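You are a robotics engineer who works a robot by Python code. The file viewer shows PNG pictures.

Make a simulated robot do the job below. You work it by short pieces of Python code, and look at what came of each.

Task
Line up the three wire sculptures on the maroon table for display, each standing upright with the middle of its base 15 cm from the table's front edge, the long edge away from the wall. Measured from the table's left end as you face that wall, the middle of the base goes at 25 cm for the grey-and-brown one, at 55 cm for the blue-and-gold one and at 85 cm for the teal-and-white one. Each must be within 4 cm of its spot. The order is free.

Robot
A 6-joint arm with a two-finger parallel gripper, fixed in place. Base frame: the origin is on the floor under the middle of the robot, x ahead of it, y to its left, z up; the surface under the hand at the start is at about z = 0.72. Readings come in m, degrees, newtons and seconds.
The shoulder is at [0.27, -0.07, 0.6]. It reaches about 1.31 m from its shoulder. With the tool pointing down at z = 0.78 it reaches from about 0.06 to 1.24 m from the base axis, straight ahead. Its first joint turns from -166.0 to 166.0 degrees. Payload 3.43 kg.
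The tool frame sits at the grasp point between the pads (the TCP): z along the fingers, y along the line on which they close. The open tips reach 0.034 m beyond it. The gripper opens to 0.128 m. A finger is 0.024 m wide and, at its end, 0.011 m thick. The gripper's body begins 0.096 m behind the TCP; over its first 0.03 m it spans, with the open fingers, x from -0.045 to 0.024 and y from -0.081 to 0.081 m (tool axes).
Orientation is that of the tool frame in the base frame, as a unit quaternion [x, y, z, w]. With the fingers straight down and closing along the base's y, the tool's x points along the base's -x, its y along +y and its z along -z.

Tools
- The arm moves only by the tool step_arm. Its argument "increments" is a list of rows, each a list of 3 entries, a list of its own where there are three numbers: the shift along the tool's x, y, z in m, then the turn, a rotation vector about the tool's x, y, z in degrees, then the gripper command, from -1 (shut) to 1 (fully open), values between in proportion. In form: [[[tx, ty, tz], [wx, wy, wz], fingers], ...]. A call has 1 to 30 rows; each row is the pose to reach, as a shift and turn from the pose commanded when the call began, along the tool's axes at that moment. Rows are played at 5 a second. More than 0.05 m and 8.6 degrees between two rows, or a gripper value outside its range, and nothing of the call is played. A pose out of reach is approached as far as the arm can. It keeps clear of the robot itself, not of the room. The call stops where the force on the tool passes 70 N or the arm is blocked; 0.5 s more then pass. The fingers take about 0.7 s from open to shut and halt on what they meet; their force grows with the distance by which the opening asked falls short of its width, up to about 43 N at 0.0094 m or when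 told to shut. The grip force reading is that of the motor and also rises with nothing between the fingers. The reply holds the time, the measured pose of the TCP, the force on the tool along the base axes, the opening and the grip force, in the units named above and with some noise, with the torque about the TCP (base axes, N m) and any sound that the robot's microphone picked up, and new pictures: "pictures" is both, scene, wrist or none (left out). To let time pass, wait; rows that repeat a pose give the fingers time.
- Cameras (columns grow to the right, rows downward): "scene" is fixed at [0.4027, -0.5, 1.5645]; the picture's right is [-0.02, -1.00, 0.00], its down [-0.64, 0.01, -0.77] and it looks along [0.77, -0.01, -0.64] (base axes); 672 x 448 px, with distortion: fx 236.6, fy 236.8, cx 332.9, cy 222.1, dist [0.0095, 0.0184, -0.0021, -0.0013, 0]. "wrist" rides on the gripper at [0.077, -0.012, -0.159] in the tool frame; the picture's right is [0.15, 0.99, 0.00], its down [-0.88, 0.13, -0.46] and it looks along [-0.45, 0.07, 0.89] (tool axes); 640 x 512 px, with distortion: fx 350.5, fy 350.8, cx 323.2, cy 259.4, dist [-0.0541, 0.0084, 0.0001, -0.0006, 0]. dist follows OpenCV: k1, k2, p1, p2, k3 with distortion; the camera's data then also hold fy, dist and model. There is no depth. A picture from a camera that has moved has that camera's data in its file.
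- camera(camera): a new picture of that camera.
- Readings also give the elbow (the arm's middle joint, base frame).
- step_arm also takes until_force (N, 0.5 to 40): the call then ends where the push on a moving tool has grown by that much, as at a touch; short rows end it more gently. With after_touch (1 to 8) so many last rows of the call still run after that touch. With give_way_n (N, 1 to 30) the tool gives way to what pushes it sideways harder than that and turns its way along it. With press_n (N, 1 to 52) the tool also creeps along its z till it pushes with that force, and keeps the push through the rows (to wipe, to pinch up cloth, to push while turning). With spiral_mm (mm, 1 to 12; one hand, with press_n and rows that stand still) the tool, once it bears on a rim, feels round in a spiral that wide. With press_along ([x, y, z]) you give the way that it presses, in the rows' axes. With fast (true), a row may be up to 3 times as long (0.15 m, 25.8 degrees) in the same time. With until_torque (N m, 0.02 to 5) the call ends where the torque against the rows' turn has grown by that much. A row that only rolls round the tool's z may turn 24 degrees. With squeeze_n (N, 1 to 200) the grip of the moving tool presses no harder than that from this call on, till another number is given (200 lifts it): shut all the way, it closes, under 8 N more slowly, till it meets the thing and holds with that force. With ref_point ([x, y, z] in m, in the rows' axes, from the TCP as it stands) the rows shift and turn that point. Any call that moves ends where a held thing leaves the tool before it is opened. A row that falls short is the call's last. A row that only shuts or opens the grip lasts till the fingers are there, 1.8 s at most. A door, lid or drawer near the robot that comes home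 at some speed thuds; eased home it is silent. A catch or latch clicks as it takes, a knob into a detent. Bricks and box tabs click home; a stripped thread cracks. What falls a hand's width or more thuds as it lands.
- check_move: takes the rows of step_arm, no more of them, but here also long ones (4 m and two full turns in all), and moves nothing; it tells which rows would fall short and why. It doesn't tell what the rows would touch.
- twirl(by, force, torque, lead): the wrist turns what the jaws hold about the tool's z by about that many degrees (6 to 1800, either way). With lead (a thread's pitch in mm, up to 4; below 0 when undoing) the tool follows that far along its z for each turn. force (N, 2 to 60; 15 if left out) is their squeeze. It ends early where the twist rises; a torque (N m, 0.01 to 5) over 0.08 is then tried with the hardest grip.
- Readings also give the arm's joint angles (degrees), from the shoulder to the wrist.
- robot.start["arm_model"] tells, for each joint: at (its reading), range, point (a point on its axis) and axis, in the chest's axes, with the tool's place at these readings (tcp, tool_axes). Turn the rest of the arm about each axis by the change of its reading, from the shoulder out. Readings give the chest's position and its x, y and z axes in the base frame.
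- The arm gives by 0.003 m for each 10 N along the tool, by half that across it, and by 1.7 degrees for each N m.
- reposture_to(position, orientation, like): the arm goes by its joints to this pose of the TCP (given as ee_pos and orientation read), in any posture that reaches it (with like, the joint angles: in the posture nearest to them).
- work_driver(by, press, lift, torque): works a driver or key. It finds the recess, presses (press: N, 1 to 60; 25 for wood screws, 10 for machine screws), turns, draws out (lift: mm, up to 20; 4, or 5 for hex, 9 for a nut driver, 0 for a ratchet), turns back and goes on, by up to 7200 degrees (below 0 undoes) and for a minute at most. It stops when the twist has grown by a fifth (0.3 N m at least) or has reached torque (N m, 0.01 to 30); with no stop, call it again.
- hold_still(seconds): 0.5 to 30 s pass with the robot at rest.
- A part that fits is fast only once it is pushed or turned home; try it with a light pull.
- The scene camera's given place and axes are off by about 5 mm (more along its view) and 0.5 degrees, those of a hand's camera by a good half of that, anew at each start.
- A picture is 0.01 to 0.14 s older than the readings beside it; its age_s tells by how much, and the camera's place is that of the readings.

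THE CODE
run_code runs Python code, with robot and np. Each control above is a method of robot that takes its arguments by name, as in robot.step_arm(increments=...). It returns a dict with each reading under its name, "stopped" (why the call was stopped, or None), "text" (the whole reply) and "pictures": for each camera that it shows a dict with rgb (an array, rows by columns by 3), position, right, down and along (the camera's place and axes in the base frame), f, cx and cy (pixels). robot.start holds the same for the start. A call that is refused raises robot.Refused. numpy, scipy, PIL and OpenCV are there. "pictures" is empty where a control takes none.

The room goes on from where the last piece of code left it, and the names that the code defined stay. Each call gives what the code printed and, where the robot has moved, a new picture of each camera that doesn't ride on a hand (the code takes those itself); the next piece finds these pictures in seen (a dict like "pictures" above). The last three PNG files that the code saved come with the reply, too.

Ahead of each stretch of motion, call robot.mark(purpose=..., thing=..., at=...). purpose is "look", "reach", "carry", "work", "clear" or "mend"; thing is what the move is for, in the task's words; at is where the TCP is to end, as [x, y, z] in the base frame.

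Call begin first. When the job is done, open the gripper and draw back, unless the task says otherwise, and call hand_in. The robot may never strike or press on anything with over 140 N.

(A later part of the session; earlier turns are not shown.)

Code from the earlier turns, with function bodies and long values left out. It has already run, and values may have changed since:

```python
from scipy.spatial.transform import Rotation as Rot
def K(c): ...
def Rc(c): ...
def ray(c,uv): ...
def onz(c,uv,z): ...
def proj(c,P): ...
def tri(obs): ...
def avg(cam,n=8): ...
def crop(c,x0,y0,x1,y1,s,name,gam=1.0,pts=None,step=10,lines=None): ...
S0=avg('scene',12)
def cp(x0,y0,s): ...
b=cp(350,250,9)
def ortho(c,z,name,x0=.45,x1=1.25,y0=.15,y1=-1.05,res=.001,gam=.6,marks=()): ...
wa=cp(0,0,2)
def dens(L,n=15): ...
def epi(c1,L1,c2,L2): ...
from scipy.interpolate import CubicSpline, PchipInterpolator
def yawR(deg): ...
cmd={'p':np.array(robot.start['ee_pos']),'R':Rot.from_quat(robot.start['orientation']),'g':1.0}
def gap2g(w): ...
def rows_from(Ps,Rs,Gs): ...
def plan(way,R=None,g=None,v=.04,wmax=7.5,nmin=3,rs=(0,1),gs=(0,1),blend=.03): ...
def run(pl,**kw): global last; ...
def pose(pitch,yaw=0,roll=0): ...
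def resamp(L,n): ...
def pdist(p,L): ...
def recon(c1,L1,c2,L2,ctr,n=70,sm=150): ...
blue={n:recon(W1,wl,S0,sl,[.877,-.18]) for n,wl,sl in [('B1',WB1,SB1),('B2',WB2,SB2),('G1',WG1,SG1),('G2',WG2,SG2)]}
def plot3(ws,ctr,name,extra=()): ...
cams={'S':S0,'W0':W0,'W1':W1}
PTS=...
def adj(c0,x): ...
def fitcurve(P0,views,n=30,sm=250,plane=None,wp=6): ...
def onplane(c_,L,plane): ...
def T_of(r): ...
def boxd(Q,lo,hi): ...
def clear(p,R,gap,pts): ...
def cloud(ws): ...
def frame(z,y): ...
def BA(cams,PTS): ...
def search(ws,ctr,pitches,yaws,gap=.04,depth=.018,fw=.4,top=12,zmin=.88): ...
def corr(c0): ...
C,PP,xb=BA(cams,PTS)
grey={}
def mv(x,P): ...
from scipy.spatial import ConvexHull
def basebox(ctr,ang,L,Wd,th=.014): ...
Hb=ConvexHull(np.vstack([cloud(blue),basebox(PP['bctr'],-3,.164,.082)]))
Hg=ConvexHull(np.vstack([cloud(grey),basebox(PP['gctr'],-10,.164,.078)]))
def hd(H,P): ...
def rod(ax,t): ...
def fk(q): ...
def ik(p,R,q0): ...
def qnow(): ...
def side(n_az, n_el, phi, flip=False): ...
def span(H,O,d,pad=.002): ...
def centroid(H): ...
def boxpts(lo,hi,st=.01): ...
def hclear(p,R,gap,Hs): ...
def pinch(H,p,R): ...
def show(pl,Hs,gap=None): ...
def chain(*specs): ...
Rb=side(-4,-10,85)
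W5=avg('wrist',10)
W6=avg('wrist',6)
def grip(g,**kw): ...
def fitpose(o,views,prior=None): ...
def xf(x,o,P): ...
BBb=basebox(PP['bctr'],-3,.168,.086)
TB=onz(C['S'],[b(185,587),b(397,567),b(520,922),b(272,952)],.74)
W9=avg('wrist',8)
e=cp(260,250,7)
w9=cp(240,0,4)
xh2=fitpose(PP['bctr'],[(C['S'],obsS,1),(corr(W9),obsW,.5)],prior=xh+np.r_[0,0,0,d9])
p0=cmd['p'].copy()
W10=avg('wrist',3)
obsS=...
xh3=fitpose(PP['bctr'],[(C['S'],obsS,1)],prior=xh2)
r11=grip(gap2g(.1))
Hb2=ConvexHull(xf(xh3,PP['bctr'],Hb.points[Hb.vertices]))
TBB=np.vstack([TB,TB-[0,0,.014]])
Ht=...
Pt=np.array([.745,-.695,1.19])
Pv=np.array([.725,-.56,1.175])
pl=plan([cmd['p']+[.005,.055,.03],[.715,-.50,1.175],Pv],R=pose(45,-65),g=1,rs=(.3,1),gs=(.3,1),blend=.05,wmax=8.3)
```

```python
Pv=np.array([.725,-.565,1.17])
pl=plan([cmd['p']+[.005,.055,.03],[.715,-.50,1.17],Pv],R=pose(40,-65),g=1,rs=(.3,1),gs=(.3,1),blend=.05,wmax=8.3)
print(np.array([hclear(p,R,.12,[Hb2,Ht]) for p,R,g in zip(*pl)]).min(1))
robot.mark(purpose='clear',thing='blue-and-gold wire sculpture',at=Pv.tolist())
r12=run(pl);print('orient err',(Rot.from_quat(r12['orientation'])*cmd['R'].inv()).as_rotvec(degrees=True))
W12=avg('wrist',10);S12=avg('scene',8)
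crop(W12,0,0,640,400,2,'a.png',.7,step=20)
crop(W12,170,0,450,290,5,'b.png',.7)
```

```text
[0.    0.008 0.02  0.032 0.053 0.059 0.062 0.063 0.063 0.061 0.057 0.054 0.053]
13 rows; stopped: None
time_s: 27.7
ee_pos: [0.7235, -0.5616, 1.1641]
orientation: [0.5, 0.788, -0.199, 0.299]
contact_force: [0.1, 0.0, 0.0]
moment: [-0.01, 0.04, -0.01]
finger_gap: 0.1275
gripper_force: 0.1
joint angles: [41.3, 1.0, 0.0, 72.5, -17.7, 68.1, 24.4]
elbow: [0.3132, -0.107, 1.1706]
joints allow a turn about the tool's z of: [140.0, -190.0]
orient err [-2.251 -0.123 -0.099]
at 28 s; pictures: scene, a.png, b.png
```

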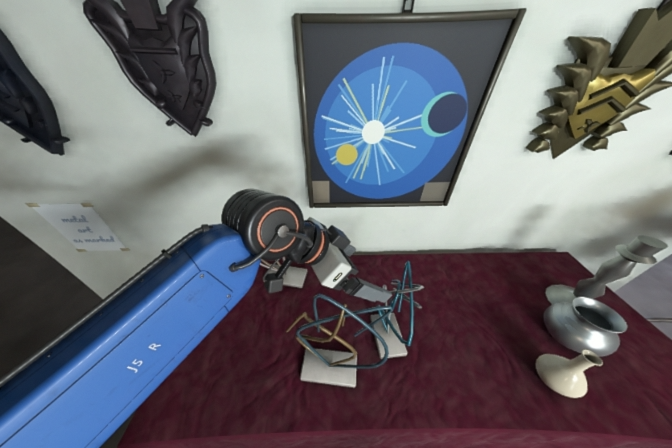

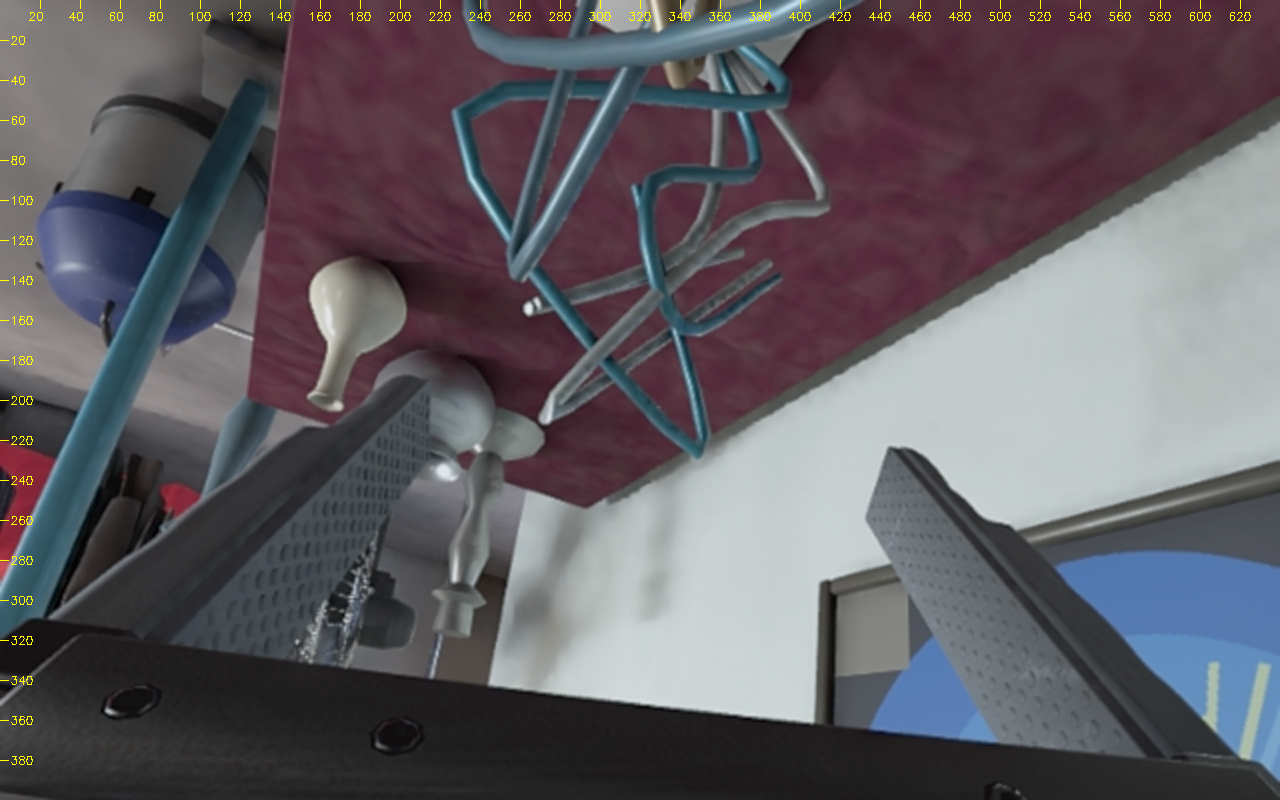

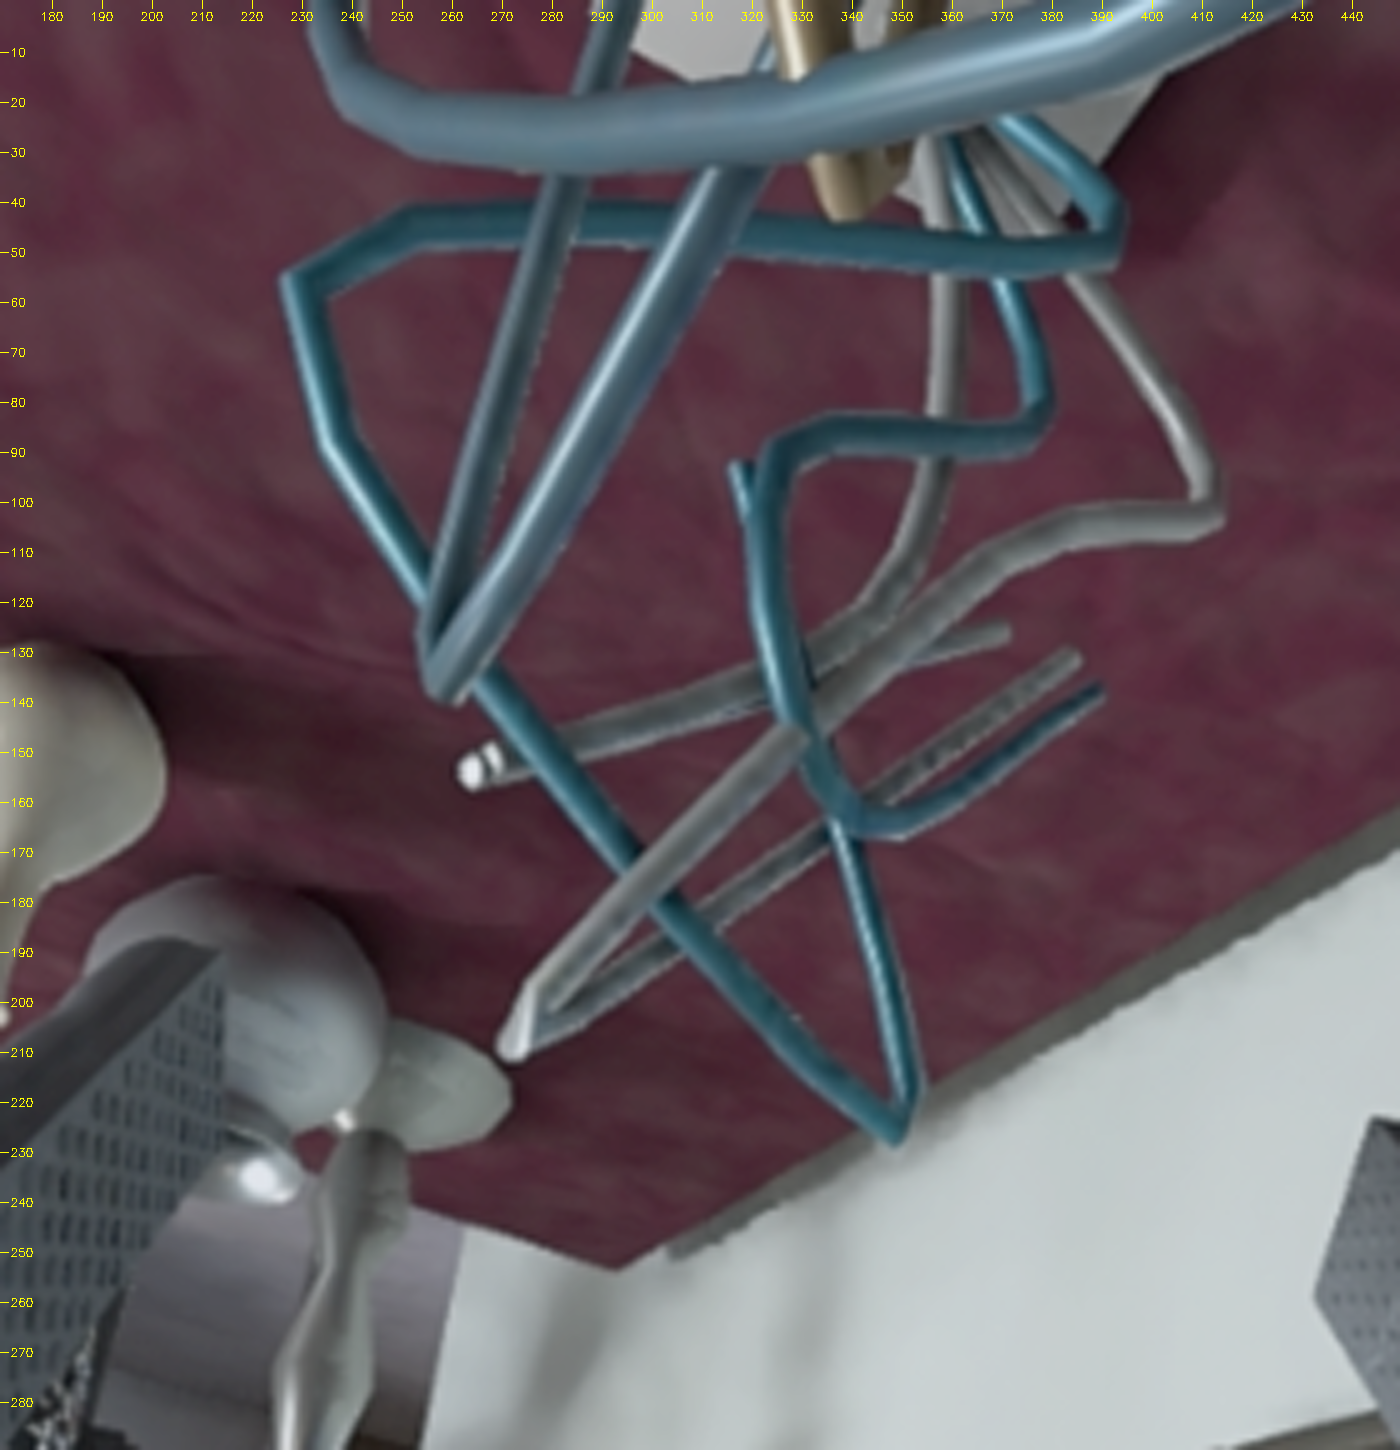

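```python
cmd.update(p=np.array(r12['ee_pos'])+[.001,-.0005,-.0015],R=Rot.from_quat(r12['orientation']))
c12=corr(W12);w12=cp(170,0,5)
print('pole top',tri([(corr(W5),wa(450,270)),(corr(W6),wa(441,277)),(corr(W9),w9(5,608))]),'foot',onz(c12,[wa(256,88)],.02))
TW={'T1':[(1010,125),(1085,180),(1110,215),(1100,250),(1000,258),(800,238),(600,222),(415,225),(300,288),(340,450),(420,585),(485,690),(660,895),(810,1068),(895,1135),(912,1095),(885,980),(845,840),(740,462)],
'T2':[(955,140),(1005,290),(1035,360),(1042,410),(1020,440),(930,438),(835,430),(780,455),(765,560),(785,680),(830,790),(865,825),(900,825),(960,790),(1103,690)],
'W1':[(985,150),(1080,290),(1175,415),(1207,480),(1205,518),(1080,528),(1000,562),(900,650),(800,740),(650,880),(540,990),(513,1048),(580,1012),(700,925),(880,795),(1078,655)],
'W2':[(928,145),(950,290),(942,420),(920,540),(880,605),(830,650),(700,700),(560,750),(470,772),(600,745),(760,700),(1010,630)]}
TS={'T1':[(338,745),(300,650),(268,565),(252,520),(258,503),(290,555),(340,640),(400,730),(470,822),(532,852),(555,750),(560,600),(553,420),(545,270),(535,160),(525,102),(503,130),(497,220),(475,350),(441,555)],
'T2':[(338,745),(352,620),(368,500),(372,450),(372,500),(378,535),(405,470),(430,400),(442,330),(442,290),(420,275),(380,275)],
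'W1':[(338,745),(333,600),(325,450),(315,370),(312,318),(308,350),(320,382),(400,380),(500,368),(610,350),(660,335),(630,320),(500,312),(370,297)],
'W2':[(340,745),(352,630),(368,530),(385,460),(420,410),(480,420),(560,470),(640,517),(560,478),(480,410),(390,347)]}
cams['W12']=W12;cams['W9']=W9;cams['W5']=W5
PTS.update({'Ta':{'S':b(525,102),'W9':w9(928,848),'W12':w12(895,1135)},'Tb':{'S':b(503,127),'W9':w9(957,812),'W12':w12(912,1095)},'T1e':{'S':b(441,558),'W9':w9(944,125),'W12':w12(740,462)},
'T2e':{'S':b(380,275),'W9':w9(1408,323),'W12':w12(1103,690)},'W1e':{'S':b(370,297),'W9':w9(1368,300),'W12':w12(1078,655)},'W2e':{'S':b(390,347),'W12':w12(1010,630)},
'Tk':{'S':b(532,852),'W12':w12(300,288),'W9':w9(435,42),'W5':wa(498,113)},'W1a':{'S':b(657,335),'W12':w12(513,1046),'W5':wa(548,262)},'W2a':{'S':b(638,517),'W12':w12(472,772)}})
for k,uv in {'ge2':wa(893,241),'ge3':wa(901,246),'ge4':wa(954,248),'ga':wa(917,537)}.items(): PTS[k]['W5']=uv
PPold=dict(PP);Cold=C
C,PP,xb=BA(cams,PTS);print({k:v.round(3).tolist() for k,v in PP.items()})
TB=onz(C['S'],[b(185,587),b(397,567),b(520,922),b(272,952)],.739);tc=TB.mean(0);PP['tctr']=tc;print(TB,tc)
plt_=(tc,np.array([-.075,1,0]));teal={}
for n in TW:
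    wl=[proj(C['W12'],tc)[0]]+[w12(*p) for p in TW[n]]
    teal[n]=fitcurve(onplane(C['W12'],wl,plt_),[(C['W12'],wl,1),(C['S'],[b(*p) for p in TS[n]],1)],plane=plt_)
plot3(teal,tc[:2],'a.png',extra=[np.vstack([TB,TB[:1]])])
crop(S0,350,250,450,370,9,'b.png',.8,lines=[proj(C['S'],P) for P in teal.values()])
crop(W9,240,0,640,290,4,'c.png',.7,step=20,lines=[proj(C['W9'],P[P[:,2]>.85]) for P in teal.values()])
```

```text
pole top (array([ 0.354, -1.687,  1.221]), [array([1. , 0.1]), array([-0.5, -0.7]), array([-0.7,  0.7])]) foot [[ 0.34  -1.732  0.02 ]]
[[  0.424  -2.035  -1.54   -2.937   1.126   7.097]
 [  3.807   6.116 -10.353   5.81   -1.368  -7.095]
 [ -0.463  -0.052  -0.095  -0.024   0.026  -0.383]
 [ -0.08   -1.186   0.201   0.598  -0.442   0.785]
 [ -0.205   0.611   0.054  -0.08    0.186  -0.491]
 [ -0.435   0.52   -0.664  -0.348  -0.491  -0.15 ]
 [ -0.464  -0.025   0.526   0.035   0.403   0.272]
 [  0.688  -0.491  -0.357  -0.26    0.336   0.064]] 0.001094265520307996 tip res [ 0.71  -0.791  0.21   0.12   0.288 -0.661 -0.053  0.739] rms px 0.26985113376264336
{'bctr': [0.88, -0.184, 0.742], 'bFL': [0.841, -0.099, 0.743], 'bFR': [0.833, -0.266, 0.733], 'bBR': [0.919, -0.272, 0.736], 'bBL': [0.928, -0.104, 0.744], 'gctr': [1.04, -0.311, 0.744], 'gFL': [1.012, -0.221, 0.739], 'gBR': [1.067, -0.404, 0.738], 'gFR': [0.986, -0.387, 0.731], 'B1e': [0.887, -0.158, 0.95], 'B2e': [0.878, -0.25, 0.952], 'G1e': [0.883, -0.076, 0.951], 'G2e': [0.903, -0.22, 0.95], 'B1a': [0.903, -0.164, 1.089], 'B1b': [0.904, -0.152, 1.077], 'B2a': [0.896, -0.327, 1.057], 'B2b': [0.895, -0.33, 1.047], 'ge1': [1.057, -0.182, 0.951], 'ge2': [1.015, -0.434, 0.951], 'ge3': [1.025, -0.449, 0.951], 'ga': [1.059, -0.293, 1.104], 'gb': [1.059, -0.282, 1.095], 'tc': [0.539, 0.036, 0.732], 'ge4': [1.028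, -0.353, 0.952], 'Ta': [0.831, -0.717, 1.053], 'Tb': [0.832, -0.714, 1.043], 'T1e': [0.761, -0.697, 0.918], 'T2e': [0.87, -0.703, 0.917], 'W1e': [0.856, -0.696, 0.919], 'W2e': [0.837, -0.698, 0.92], 'Tk': [0.662, -0.696, 0.936], 'W1a': [0.745, -0.728, 1.06], 'W2a': [0.726, -0.732, 0.999]}
[[ 0.848 -0.646  0.739]
 [ 0.854 -0.734  0.739]
 [ 0.718 -0.748  0.739]
 [ 0.71  -0.657  0.739]] [ 0.782 -0.696  0.739]
[np.float64(0.15), np.float64(0.23)]
[np.float64(0.19), np.float64(0.15)]
[np.float64(0.15), np.float64(0.22)]
[np.float64(0.16), np.float64(0.26)]
at 28 s; pictures: a.png, b.png, c.png
```

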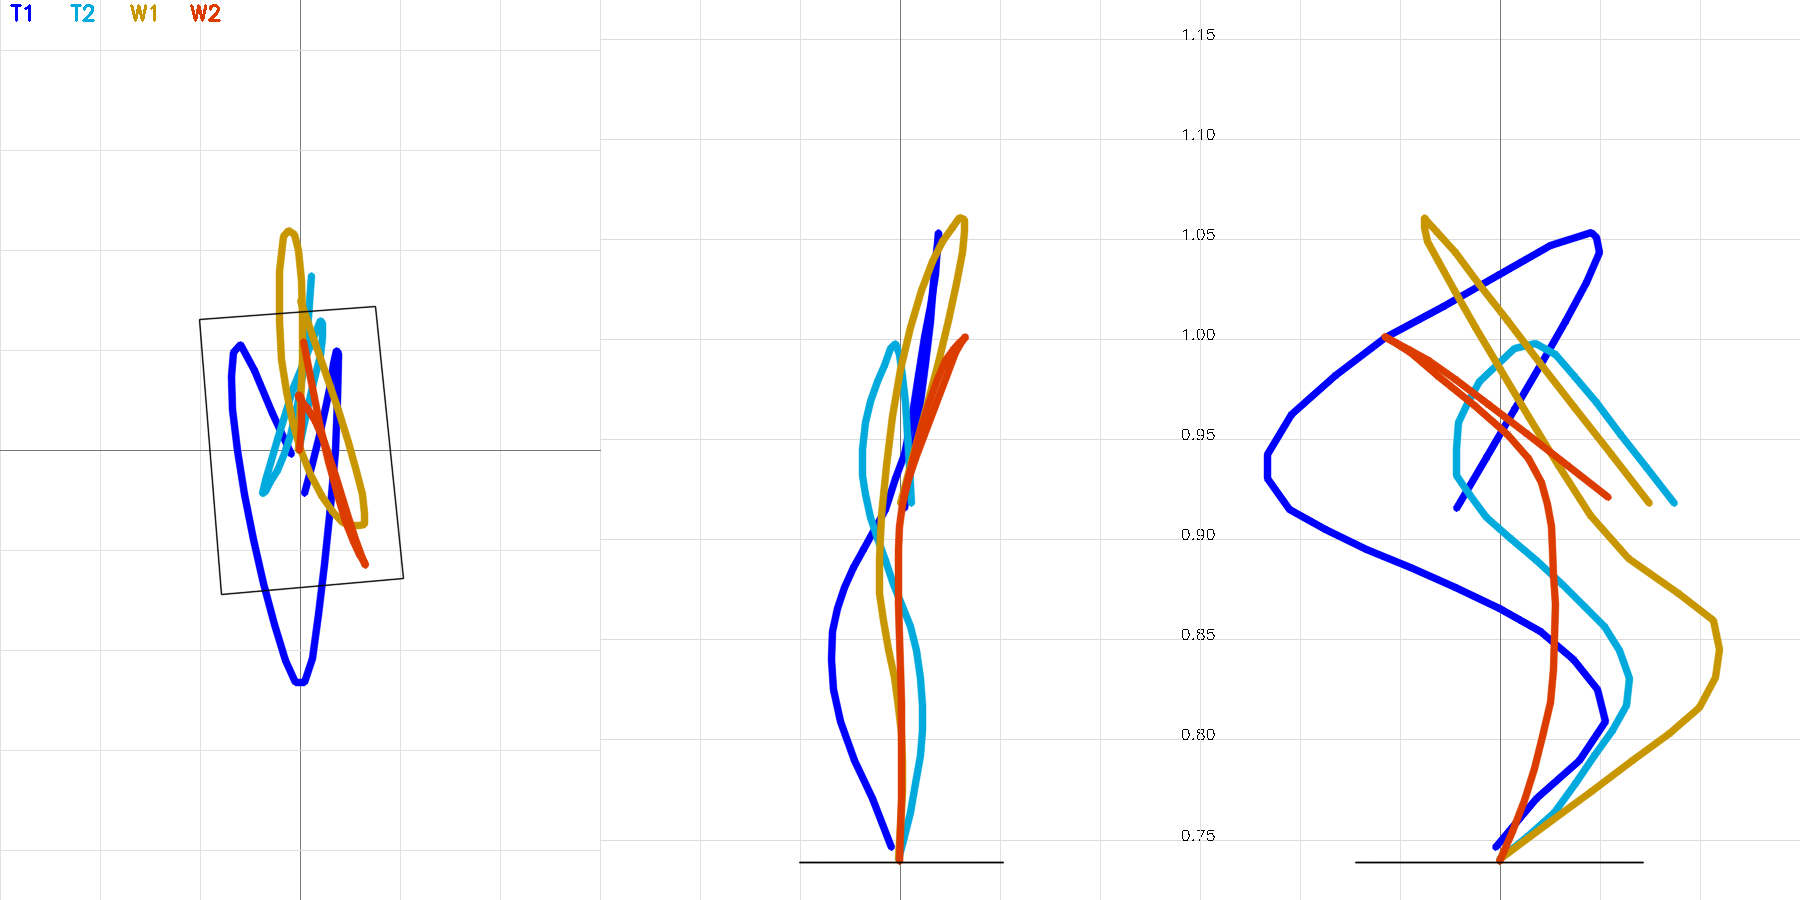

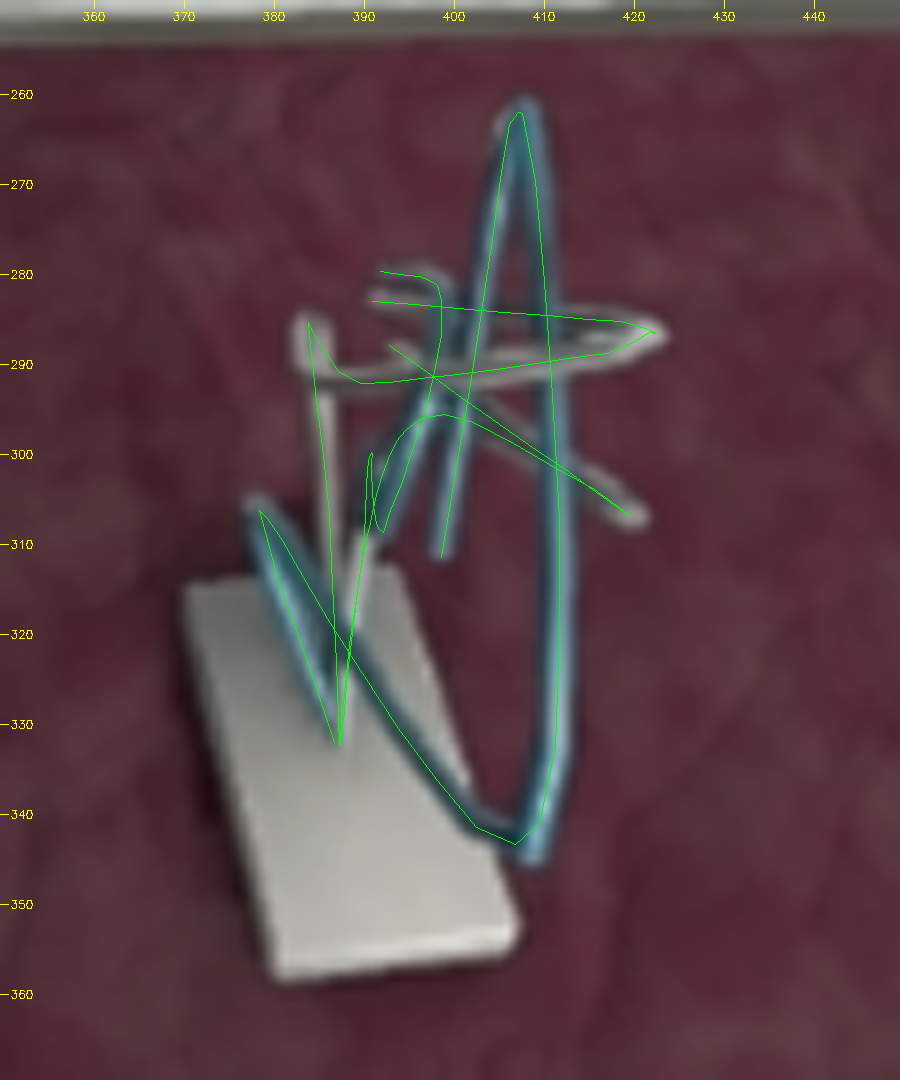

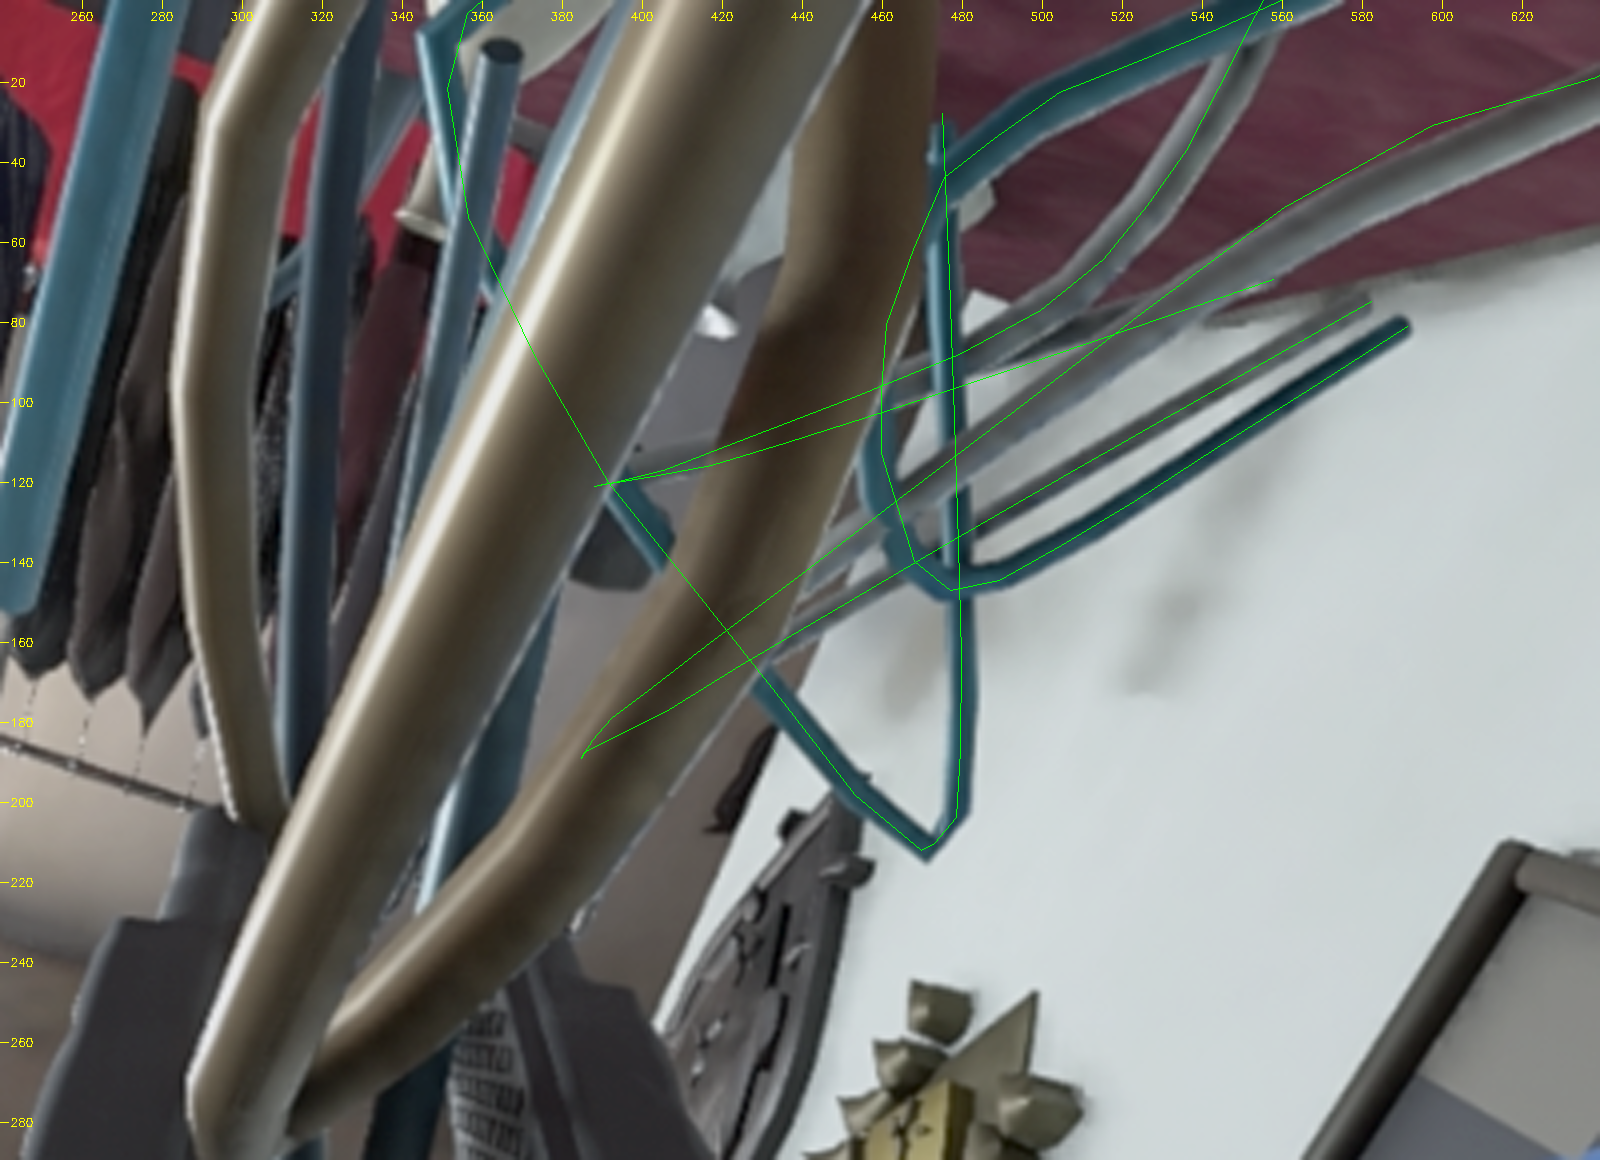

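```python
TBB=np.vstack([TB,TB-[0,0,.012]])
Ht=ConvexHull(np.vstack([cloud(teal),TBB]));Htw=ConvexHull(cloud(teal));H2=ConvexHull(TBB)
print(centroid(Ht),(centroid(Htw)*Htw.volume+centroid(H2)*H2.volume)/(Htw.volume+H2.volume),Ht.volume,Htw.volume)
xs=np.arange(.72,.841,.015);print('     ',xs)
for H in(Ht,Htw):
    for z in np.arange(1.04,.87,-.015):
        lo,hi=span(H,np.c_[xs,np.zeros(len(xs)),np.full(len(xs),z)],np.array([0,-1.,0]))
        print('%.3f'%z,' '.join('   ...  ' if np.isnan(l) else '%4d+%2d '%(l*1000,(h-l)*1000) for l,h in zip(lo,hi)))
    print()
def front(pitch,yaw,el):
    n=np.array([-np.sin(np.radians(yaw))*np.cos(np.radians(el)),np.cos(np.radians(yaw))*np.cos(np.radians(el)),np.sin(np.radians(el))])
    return Rot.from_rotvec(-n*np.radians(pitch))*frame([0,0,-1],n)
for pitch in(-20,-10,0,5,10,15,20,30,40,50,60,70,90):
  for zt in(.95,.935):
    R=front(pitch,8,4);tip=np.array([.778,-.703,zt]);p=tip-R.apply([0,0,.034])
    q,e_=ik(p,R,[55,10,60,10,80,-50]);q2,e2=ik(p+[-.094,-.115,.025],R,q)
    print(pitch,zt,'teal',hclear(p,R,.095,[Ht]),'blue',hclear(p,R,.095,[Hb2]),q.round(0),round(e_,3),q2.round(0),round(e2,3))
```

```text
[ 0.778 -0.701  0.848] [ 0.784 -0.697  0.884] 0.002944144524995376 0.001181699650903511
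      [0.72  0.735 0.75  0.765 0.78  0.795 0.81  0.825 0.84 ]
1.040    ...    715+13   710+20   709+19   709+17   708+15   707+13   708+10     ...  
1.025  714+ 6   709+21   705+27   703+27   702+25   701+23   701+21   705+14   709+ 3 
1.010  707+17   703+28   699+33   696+34   695+32   695+31   697+26   701+19   706+ 9 
0.995  701+27   697+35   693+40   690+41   689+40   689+37   693+31   698+24   702+14 
0.980  695+34   691+42   687+46   683+48   684+46   686+41   690+35   694+28   698+19 
0.965  690+41   686+49   682+53   678+55   680+51   683+46   686+40   690+33   695+25 
0.950  684+48   680+55   677+58   675+58   677+55   679+50   682+45   687+38   691+30 
0.935  681+52   678+59   675+61   673+61   674+59   676+55   679+49   683+42   688+35 
0.920  678+56   675+62   673+64   671+64   671+63   673+59   675+54   680+47   684+40 
0.905  676+60   673+65   671+66   669+67   668+66   670+63   672+58   676+52   681+45 
0.890  674+63   671+68   669+69   667+69   666+69   666+67   669+63   673+56   677+49 
0.875  672+67   669+71   667+72   665+72   664+72   663+71   665+67   669+61   673+54 

1.040    ...    715+13   710+19   709+18   709+16   708+14   707+12   708+ 9     ...  
1.025  714+ 6   709+21   705+24   703+24   702+22   701+20   701+18   705+12   709+ 3 
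1.010  707+17   703+26   699+29   696+30   695+29   695+27   697+22   701+15   706+ 7 
0.995  701+26   697+31   693+34   690+36   689+35   689+32   693+25   698+18   702+11 
0.980  695+29   691+36   687+39   683+41   684+40   686+35   690+29   694+22   699+14 
0.965  690+32   686+40   682+44   678+46   680+42   683+38   686+32   690+25   695+17 
0.950  684+34   680+43   677+47   675+48   677+45   679+41   682+35   687+28   692+21 
0.935  681+35   678+42   675+47   673+49   674+47   676+43   679+38   683+31   688+24 
0.920  678+34   675+42   673+47   671+50   671+50   673+46   675+41   680+34   684+27 
0.905  676+33   673+41   671+47   669+50   668+51   670+48   672+44   676+38   681+30 
0.890  675+31   671+40   669+47   667+50   666+52   666+51   669+47   673+41   677+34 
0.875  679+25   674+35   669+44   665+50   664+52   663+53   665+50   669+44   674+37 

-20 0.95 teal [0.016 0.01  0.048 0.076] blue [0.063 0.089 0.05  0.102] [ 46.  55.   0. -20. 138. -69.] 0.014 [ 56.  55.   0. -21. 135. -77.] 0.054
-20 0.935 teal [0.015 0.002 0.039 0.066] blue [0.063 0.088 0.051 0.101] [ 46.  50.  13. -18. 131. -66.] 0.003 [ 56.  49.  13. -19. 128. -74.] 0.05
-10 0.95 teal [0.016 0.015 0.048 0.077] blue [0.062 0.067 0.045 0.064] [ 49.  45.  18.  -8. 125. -61.] 0.0 [ 59.  46.  18.  -8. 124. -71.] 0.045
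-10 0.935 teal [0.015 0.002 0.038 0.068] blue [0.062 0.066 0.045 0.063] [ 49.  42.  27.  -7. 120. -61.] 0.0 [ 59.  43.  24.  -8. 120. -70.] 0.033
0 0.95 teal [0.016 0.015 0.043 0.077] blue [0.059 0.044 0.044 0.044] [ 52.  38.  32.   2. 113. -59.] 0.0 [ 62.  54.  -2.   2. 131. -68.] 0.031
0 0.935 teal [0.015 0.002 0.033 0.067] blue [0.059 0.043 0.045 0.038] [ 52.  36.  37.   2. 110. -59.] 0.0 [ 62.  52.   2.   2. 129. -69.] 0.024
5 0.95 teal [0.016 0.012 0.041 0.075] blue [0.055 0.033 0.044 0.038] [ 53.  35.  37.   7. 109. -59.] 0.0 [ 63.  51.   3.   7. 127. -67.] 0.027
5 0.935 teal [0.015 0.001 0.03  0.064] blue [0.054 0.032 0.045 0.037] [ 53.  34.  41.   7. 106. -60.] 0.0 [ 63.  50.   7.   7. 125. -67.] 0.021
10 0.95 teal [0.016 0.011 0.038 0.074] blue [0.044 0.019 0.044 0.044] [ 55.  33.  42.  11. 104. -60.] 0.0 [ 65.  49.   8.  13. 123. -65.] 0.022
10 0.935 teal [0.015 0.    0.031 0.065] blue [0.044 0.018 0.045 0.038] [ 55.  32.  46.  11. 101. -60.] 0.0 [ 65.  45.  18.  12. 117. -67.] 0.006
15 0.95 teal [0.016 0.011 0.047 0.071] blue [0.034 0.009 0.044 0.039] [ 57.  30.  47.  15. 100. -61.] 0.0 [ 66.  44.  18.  17. 116. -66.] 0.006
15 0.935 teal [0.015 0.    0.039 0.061] blue [0.034 0.006 0.045 0.03 ] [ 57.  30.  50.  15.  97. -62.] 0.0 [ 66.  45.  19.  17. 115. -66.] 0.0
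20 0.95 teal [0.016 0.01  0.051 0.074] blue [0.024 0.002 0.046 0.041] [ 58.  29.  51.  20.  96. -63.] 0.0 [ 68.  44.  20.  22. 113. -65.] 0.0
20 0.935 teal [0.015 0.001 0.045 0.063] blue [0.024 0.001 0.045 0.04 ] [ 58.  28.  53.  20.  94. -63.] 0.0 [ 68.  41.  28.  22. 109. -67.] 0.0
30 0.95 teal [0.016 0.012 0.064 0.076] blue [ 0.01  -0.002  0.058  0.043] [ 61.  25.  59.  29.  88. -67.] 0.0 [ 71.  37.  35.  31. 103. -69.] 0.0
30 0.935 teal [0.015 0.002 0.056 0.066] blue [ 0.012 -0.005  0.056  0.035] [ 61.  25.  61.  29.  87. -68.] 0.0 [ 71.  36.  39.  31. 101. -71.] 0.0
40 0.95 teal [0.016 0.016 0.069 0.084] blue [0.009 0.001 0.067 0.062] [ 64.  23.  66.  39.  83. -73.] 0.0 [ 73.  34.  45.  40.  96. -74.] 0.0
40 0.935 teal [0.015 0.01  0.062 0.076] blue [ 0.01  -0.005  0.064  0.054] [ 64.  23.  68.  39.  81. -74.] 0.0 [ 73.  33.  48.  40.  94. -75.] 0.0
50 0.95 teal [0.016 0.026 0.07  0.099] blue [0.009 0.001 0.074 0.078] [ 67.  21.  73.  50.  78. -80.] 0.0 [ 76.  31.  53.  50.  91. -79.] 0.0
50 0.935 teal [0.015 0.019 0.062 0.092] blue [ 0.01  -0.005  0.071  0.071] [ 67.  21.  74.  50.  77. -81.] 0.0 [ 76.  31.  56.  50.  90. -80.] 0.0
60 0.95 teal [0.015 0.033 0.067 0.107] blue [0.009 0.008 0.076 0.089] [ 69.  20.  79.  61.  76. -88.] 0.0 [ 78.  30.  61.  60.  88. -85.] 0.0
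60 0.935 teal [0.015 0.026 0.06  0.1  ] blue [0.009 0.003 0.073 0.084] [ 69.  20.  80.  62.  75. -89.] 0.0 [ 78.  30.  63.  60.  87. -86.] 0.0
70 0.95 teal [0.015 0.026 0.058 0.098] blue [0.008 0.018 0.075 0.103] [ 70.  20.  84.  73.  76. -96.] 0.0 [ 79.  29.  67.  70.  87. -91.] 0.0
70 0.935 teal [0.014 0.018 0.053 0.095] blue [0.009 0.013 0.071 0.098] [ 70.  20.  86.  73.  75. -98.] 0.0 [ 79.  29.  69.  70.  86. -93.] 0.0
90 0.95 teal [0.015 0.016 0.057 0.095] blue [0.007 0.006 0.049 0.087] [  71.   21.   94.   95.   80. -112.] 0.0 [  80.   29.   78.   90.   89. -103.] 0.0
90 0.935 teal [0.014 0.016 0.06  0.091] blue [0.008 0.004 0.05  0.087] [  71.   22.   95.   95.   81. -113.] 0.0 [  80.   30.   79.   90.   89. -105.] 0.0
at 28 s; pictures: none, as the robot has not moved
```

```python
BODY=np.vstack([boxpts([-.045,-.081,-.126],[.024,.081,-.096],.01),boxpts([-.048,-.085,-.18],[.028,.085,-.126],.012)])
Rt=front(14,4,1);zt=Rt.apply([0,0,1]);gt=pinch(Ht,np.array([.784,-.703,.947])-zt*.034,Rt);pinch(Htw,gt,Rt)
def kplan(keys,g=None,v=.04,wmax=8,gs=0,nmin=3):
    # smooth path through key poses (p,R)
    Ps=np.array([cmd['p']]+[k[0] for k in keys]);Rs=[cmd['R']]+[k[1] for k in keys]
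    RV=np.array([(cmd['R'].inv()*R).as_rotvec() for R in Rs])
    d=[max(np.linalg.norm(Ps[i+1]-Ps[i])/v,np.degrees((Rs[i].inv()*Rs[i+1]).magnitude())/wmax) for i in range(len(keys))]
    s=np.r_[0,np.cumsum(d)];F=PchipInterpolator(s/s[-1],np.c_[Ps,RV]);n=max(nmin,int(s[-1]))
    while True:
        t=(np.arange(n)+.5)/n;w=np.minimum(1,np.minimum(t,1-t)/min(.5,3.5/n));u=np.cumsum(w)/w.sum()
        X=F(np.r_[0,u]);RR=cmd['R']*Rot.from_rotvec(X[:,3:])
        if np.linalg.norm(np.diff(X[:,:3],axis=0),axis=1).max()<=v and np.degrees((RR[:-1].inv()*RR[1:]).magnitude()).max()<=wmax: break
        n+=1
    g=cmd['g'] if g is None else g
    return X[1:,:3],[RR[i] for i in range(1,n+1)],[g if x>=gs else cmd['g'] for x in u]
Ra=front(33,3,0);Pa=np.array([.772,-.708,1.085])-Ra.apply([0,0,.034])
save=dict(cmd)
plA=kplan([(np.array([.745,-.67,1.155]),pose(35,-15)),(Pa,Ra)],g=gap2g(.1),gs=.4);show(plA,[Hb2,Ht]);cmd.update(p=Pa,R=Ra,g=gap2g(.1))
Rm=front(20,4,1);Pm=np.array([.783,-.704,1.005])-Rm.apply([0,0,.034])
plB=kplan([(Pm,Rm),(gt,Rt)],v=.025);show(plB,[Hb2,Ht]);print(np.min([hclear(p,R,.1,[Hb2]) for p,R,g in zip(*plB)],0))
cmd.update(save)
for dy in(-20,-35,-50,-65,-95):
    Y=Rot.from_euler('z',dy,degrees=True);T=np.array([.688,-.811,tc[2]]);pe=T+Y.apply(gt-tc);V=T+Y.apply(Ht.points[Ht.vertices]-tc)
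    print(dy,pe,[(ik(pe+[0,0,h],Y*Rt,[60,35,40,10,100,-30])[0].round(0)) for h in(0,.02)],hclear(pe,Y*Rt,.1,[Hb2]),hd(Hb2,V).min().round(3))
```

```text
width 0.0589 mid -0.0006 | -y pad x 0.0 0.012 z 0.022 0.034 | +y pad x 0.012 0.012 z 0.03 0.034 [ 0.776 -0.705  0.98 ]
width 0.0521 mid 0.0034 | -y pad x 0.0 0.012 z -0.084 -0.054 | +y pad x 0.012 0.012 z 0.03 0.034 [ 0.776 -0.701  0.98 ]
[ 0.725 -0.564  1.163] [ 42.   1.  73. -17.  67.  23.] [0.052 0.064 0.11  0.139] fore 0.22 wr [ 0.654 -0.412  1.349]
[ 0.726 -0.571  1.163] [ 43.   2.  72. -13.  67.  18.] [0.05  0.062 0.106 0.135] fore 0.22 wr [ 0.648 -0.424  1.351]
[ 0.728 -0.582  1.162] [46.  3. 71. -8. 67. 11.] [0.045 0.06  0.1   0.13 ] fore 0.21 wr [ 0.638 -0.445  1.353]
[ 0.731 -0.597  1.162] [49.  4. 68. -1. 68.  0.] [0.039 0.056 0.108 0.122] fore 0.22 wr [ 0.627 -0.476  1.356]
[ 0.734 -0.612  1.161] [ 51.   7.  65.   6.  70. -10.] [0.031 0.056 0.116 0.127] fore 0.23 wr [ 0.618 -0.507  1.358]
[ 0.736 -0.628  1.16 ] [ 54.   9.  62.  12.  73. -19.] [0.029 0.06  0.124 0.133] fore 0.24 wr [ 0.612 -0.54   1.359]
[ 0.74  -0.643  1.159] [ 56.  12.  58.  17.  78. -28.] [0.038 0.064 0.13  0.139] fore 0.25 wr [ 0.607 -0.573  1.36 ]
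[ 0.743 -0.658  1.157] [ 58.  16.  53.  21.  82. -35.] [0.039 0.066 0.135 0.143] fore 0.25 wr [ 0.606 -0.607  1.361]
[ 0.746 -0.674  1.154] [ 60.  19.  47.  24.  88. -42.] [0.038 0.07  0.138 0.147] fore 0.25 wr [ 0.606 -0.641  1.36 ]
[ 0.749 -0.689  1.14 ] [ 61.  23.  43.  27.  92. -48.] [0.035 0.067 0.133 0.143] fore 0.24 wr [ 0.609 -0.674  1.348]
[ 0.752 -0.7    1.126] [ 61.  26.  41.  29.  95. -53.] [0.031 0.062 0.126 0.137] fore 0.23 wr [ 0.613 -0.698  1.335]
[ 0.753 -0.707  1.116] [ 62.  27.  39.  30.  97. -56.] [0.029 0.058 0.121 0.133] fore 0.22 wr [ 0.616 -0.711  1.327]
[ 0.754 -0.709  1.114] [ 62.  28.  39.  30.  97. -57.] [0.029 0.057 0.119 0.131] fore 0.22 wr [ 0.617 -0.716  1.324]
every row is in reach
[ 0.755 -0.709  1.11 ] [ 62.  28.  39.  29.  97. -57.] [0.03  0.054 0.116 0.126] fore 0.21 wr [ 0.621 -0.716  1.322]
[ 0.758 -0.708  1.1  ] [ 61.  28.  39.  27.  98. -56.] [0.029 0.05  0.106 0.114] fore 0.20 wr [ 0.631 -0.716  1.317]
[ 0.763 -0.707  1.083] [ 60.  29.  39.  25.  99. -56.] [0.027 0.041 0.091 0.092] fore 0.19 wr [ 0.648 -0.716  1.307]
[ 0.768 -0.706  1.06 ] [ 58.  29.  40.  21.  99. -57.] [0.025 0.029 0.07  0.066] fore 0.16 wr [ 0.669 -0.716  1.29 ]
[ 0.772 -0.705  1.036] [ 57.  29.  43.  18.  99. -57.] [0.023 0.021 0.051 0.056] fore 0.13 wr [ 0.687 -0.715  1.272]
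[ 0.774 -0.705  1.011] [ 56.  29.  46.  15.  97. -57.] [0.021 0.022 0.033 0.051] fore 0.11 wr [ 0.701 -0.714  1.251]
[ 0.775 -0.705  0.994] [ 56.  29.  48.  14.  96. -57.] [0.02  0.014 0.032 0.038] fore 0.09 wr [ 0.71  -0.714  1.236]
[ 0.776 -0.705  0.983] [ 55.  29.  49.  13.  95. -57.] [0.02  0.008 0.032 0.04 ] fore 0.08 wr [ 0.714 -0.713  1.227]
[ 0.776 -0.705  0.98 ] [ 55.  29.  50.  13.  95. -57.] [0.019 0.006 0.032 0.041] fore 0.08 wr [ 0.715 -0.713  1.223]
every row is in reach
[0.028 0.018 0.032 0.038]
-20 [ 0.679 -0.817  0.98 ] [array([ 65.,  34.,  41.,  11.,  96., -46.]), array([ 65.,  35.,  36.,  11., 100., -46.])] [0.094 0.085 0.144 0.108] 0.123
-35 [ 0.678 -0.814  0.98 ] [array([ 64.,  31.,  45.,   8.,  92., -32.]), array([ 64.,  33.,  41.,   8.,  95., -31.])] [0.09  0.074 0.125 0.1  ] 0.105
-50 [ 0.677 -0.812  0.98 ] [array([ 63.,  30.,  48.,   5.,  89., -16.]), array([ 63.,  31.,  44.,   5.,  92., -16.])] [0.094 0.063 0.097 0.076] 0.08
-65 [ 0.677 -0.809  0.98 ] [array([61., 29., 50.,  1., 88., -0.]), array([61., 30., 45.,  1., 91., -0.])] [0.102 0.062 0.062 0.052] 0.062
-95 [ 0.68  -0.804  0.98 ] [array([59., 29., 49., -7., 90., 32.]), array([59., 30., 44., -7., 93., 31.])] [0.128 0.087 0.015 0.051] 0.065
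at 28 s; pictures: scene
```

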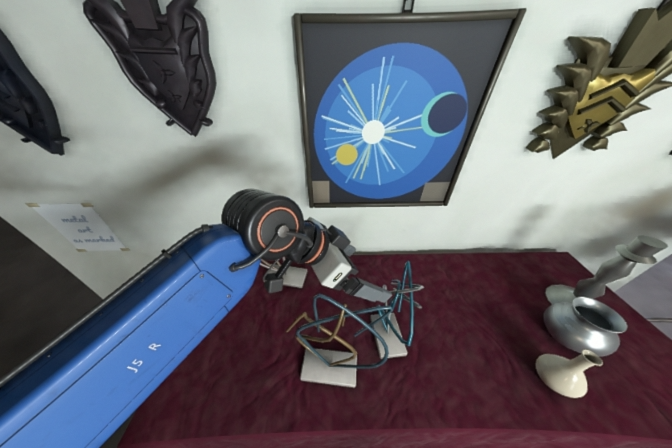

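```python
robot.mark(purpose='reach',thing='teal-and-white wire sculpture',at=gt.tolist())
r13=run(plA);print('err',np.array(r13['ee_pos'])-cmd['p'],(Rot.from_quat(r13['orientation'])*cmd['R'].inv()).as_rotvec(degrees=True))
W13=avg('wrist',10);c13=corr(W13)
crop(W13,200,0,480,300,4,'a.png',.7,lines=[proj(c13,P[P[:,2]>.8]) for P in teal.values()])
crop(W13,200,0,480,300,4,'b.png',.7)
```

```text
13 rows; stopped: None
time_s: 30.8
ee_pos: [0.7513, -0.7091, 1.1145]
orientation: [-0.026, 0.959, 0.009, 0.283]
contact_force: [-0.7, -0.4, -0.6]
moment: [0.0, 0.01, 0.01]
finger_gap: 0.0994
gripper_force: 0.0
joint angles: [61.8, 27.5, 0.0, 38.1, 29.7, 97.9, -56.5]
elbow: [0.4156, -0.3376, 1.0882]
joints allow a turn about the tool's z of: [220.0, -110.0]
err [-0.002 -0.     0.001] [0.14  0.121 0.149]
at 31 s; pictures: scene, a.png, b.png
```

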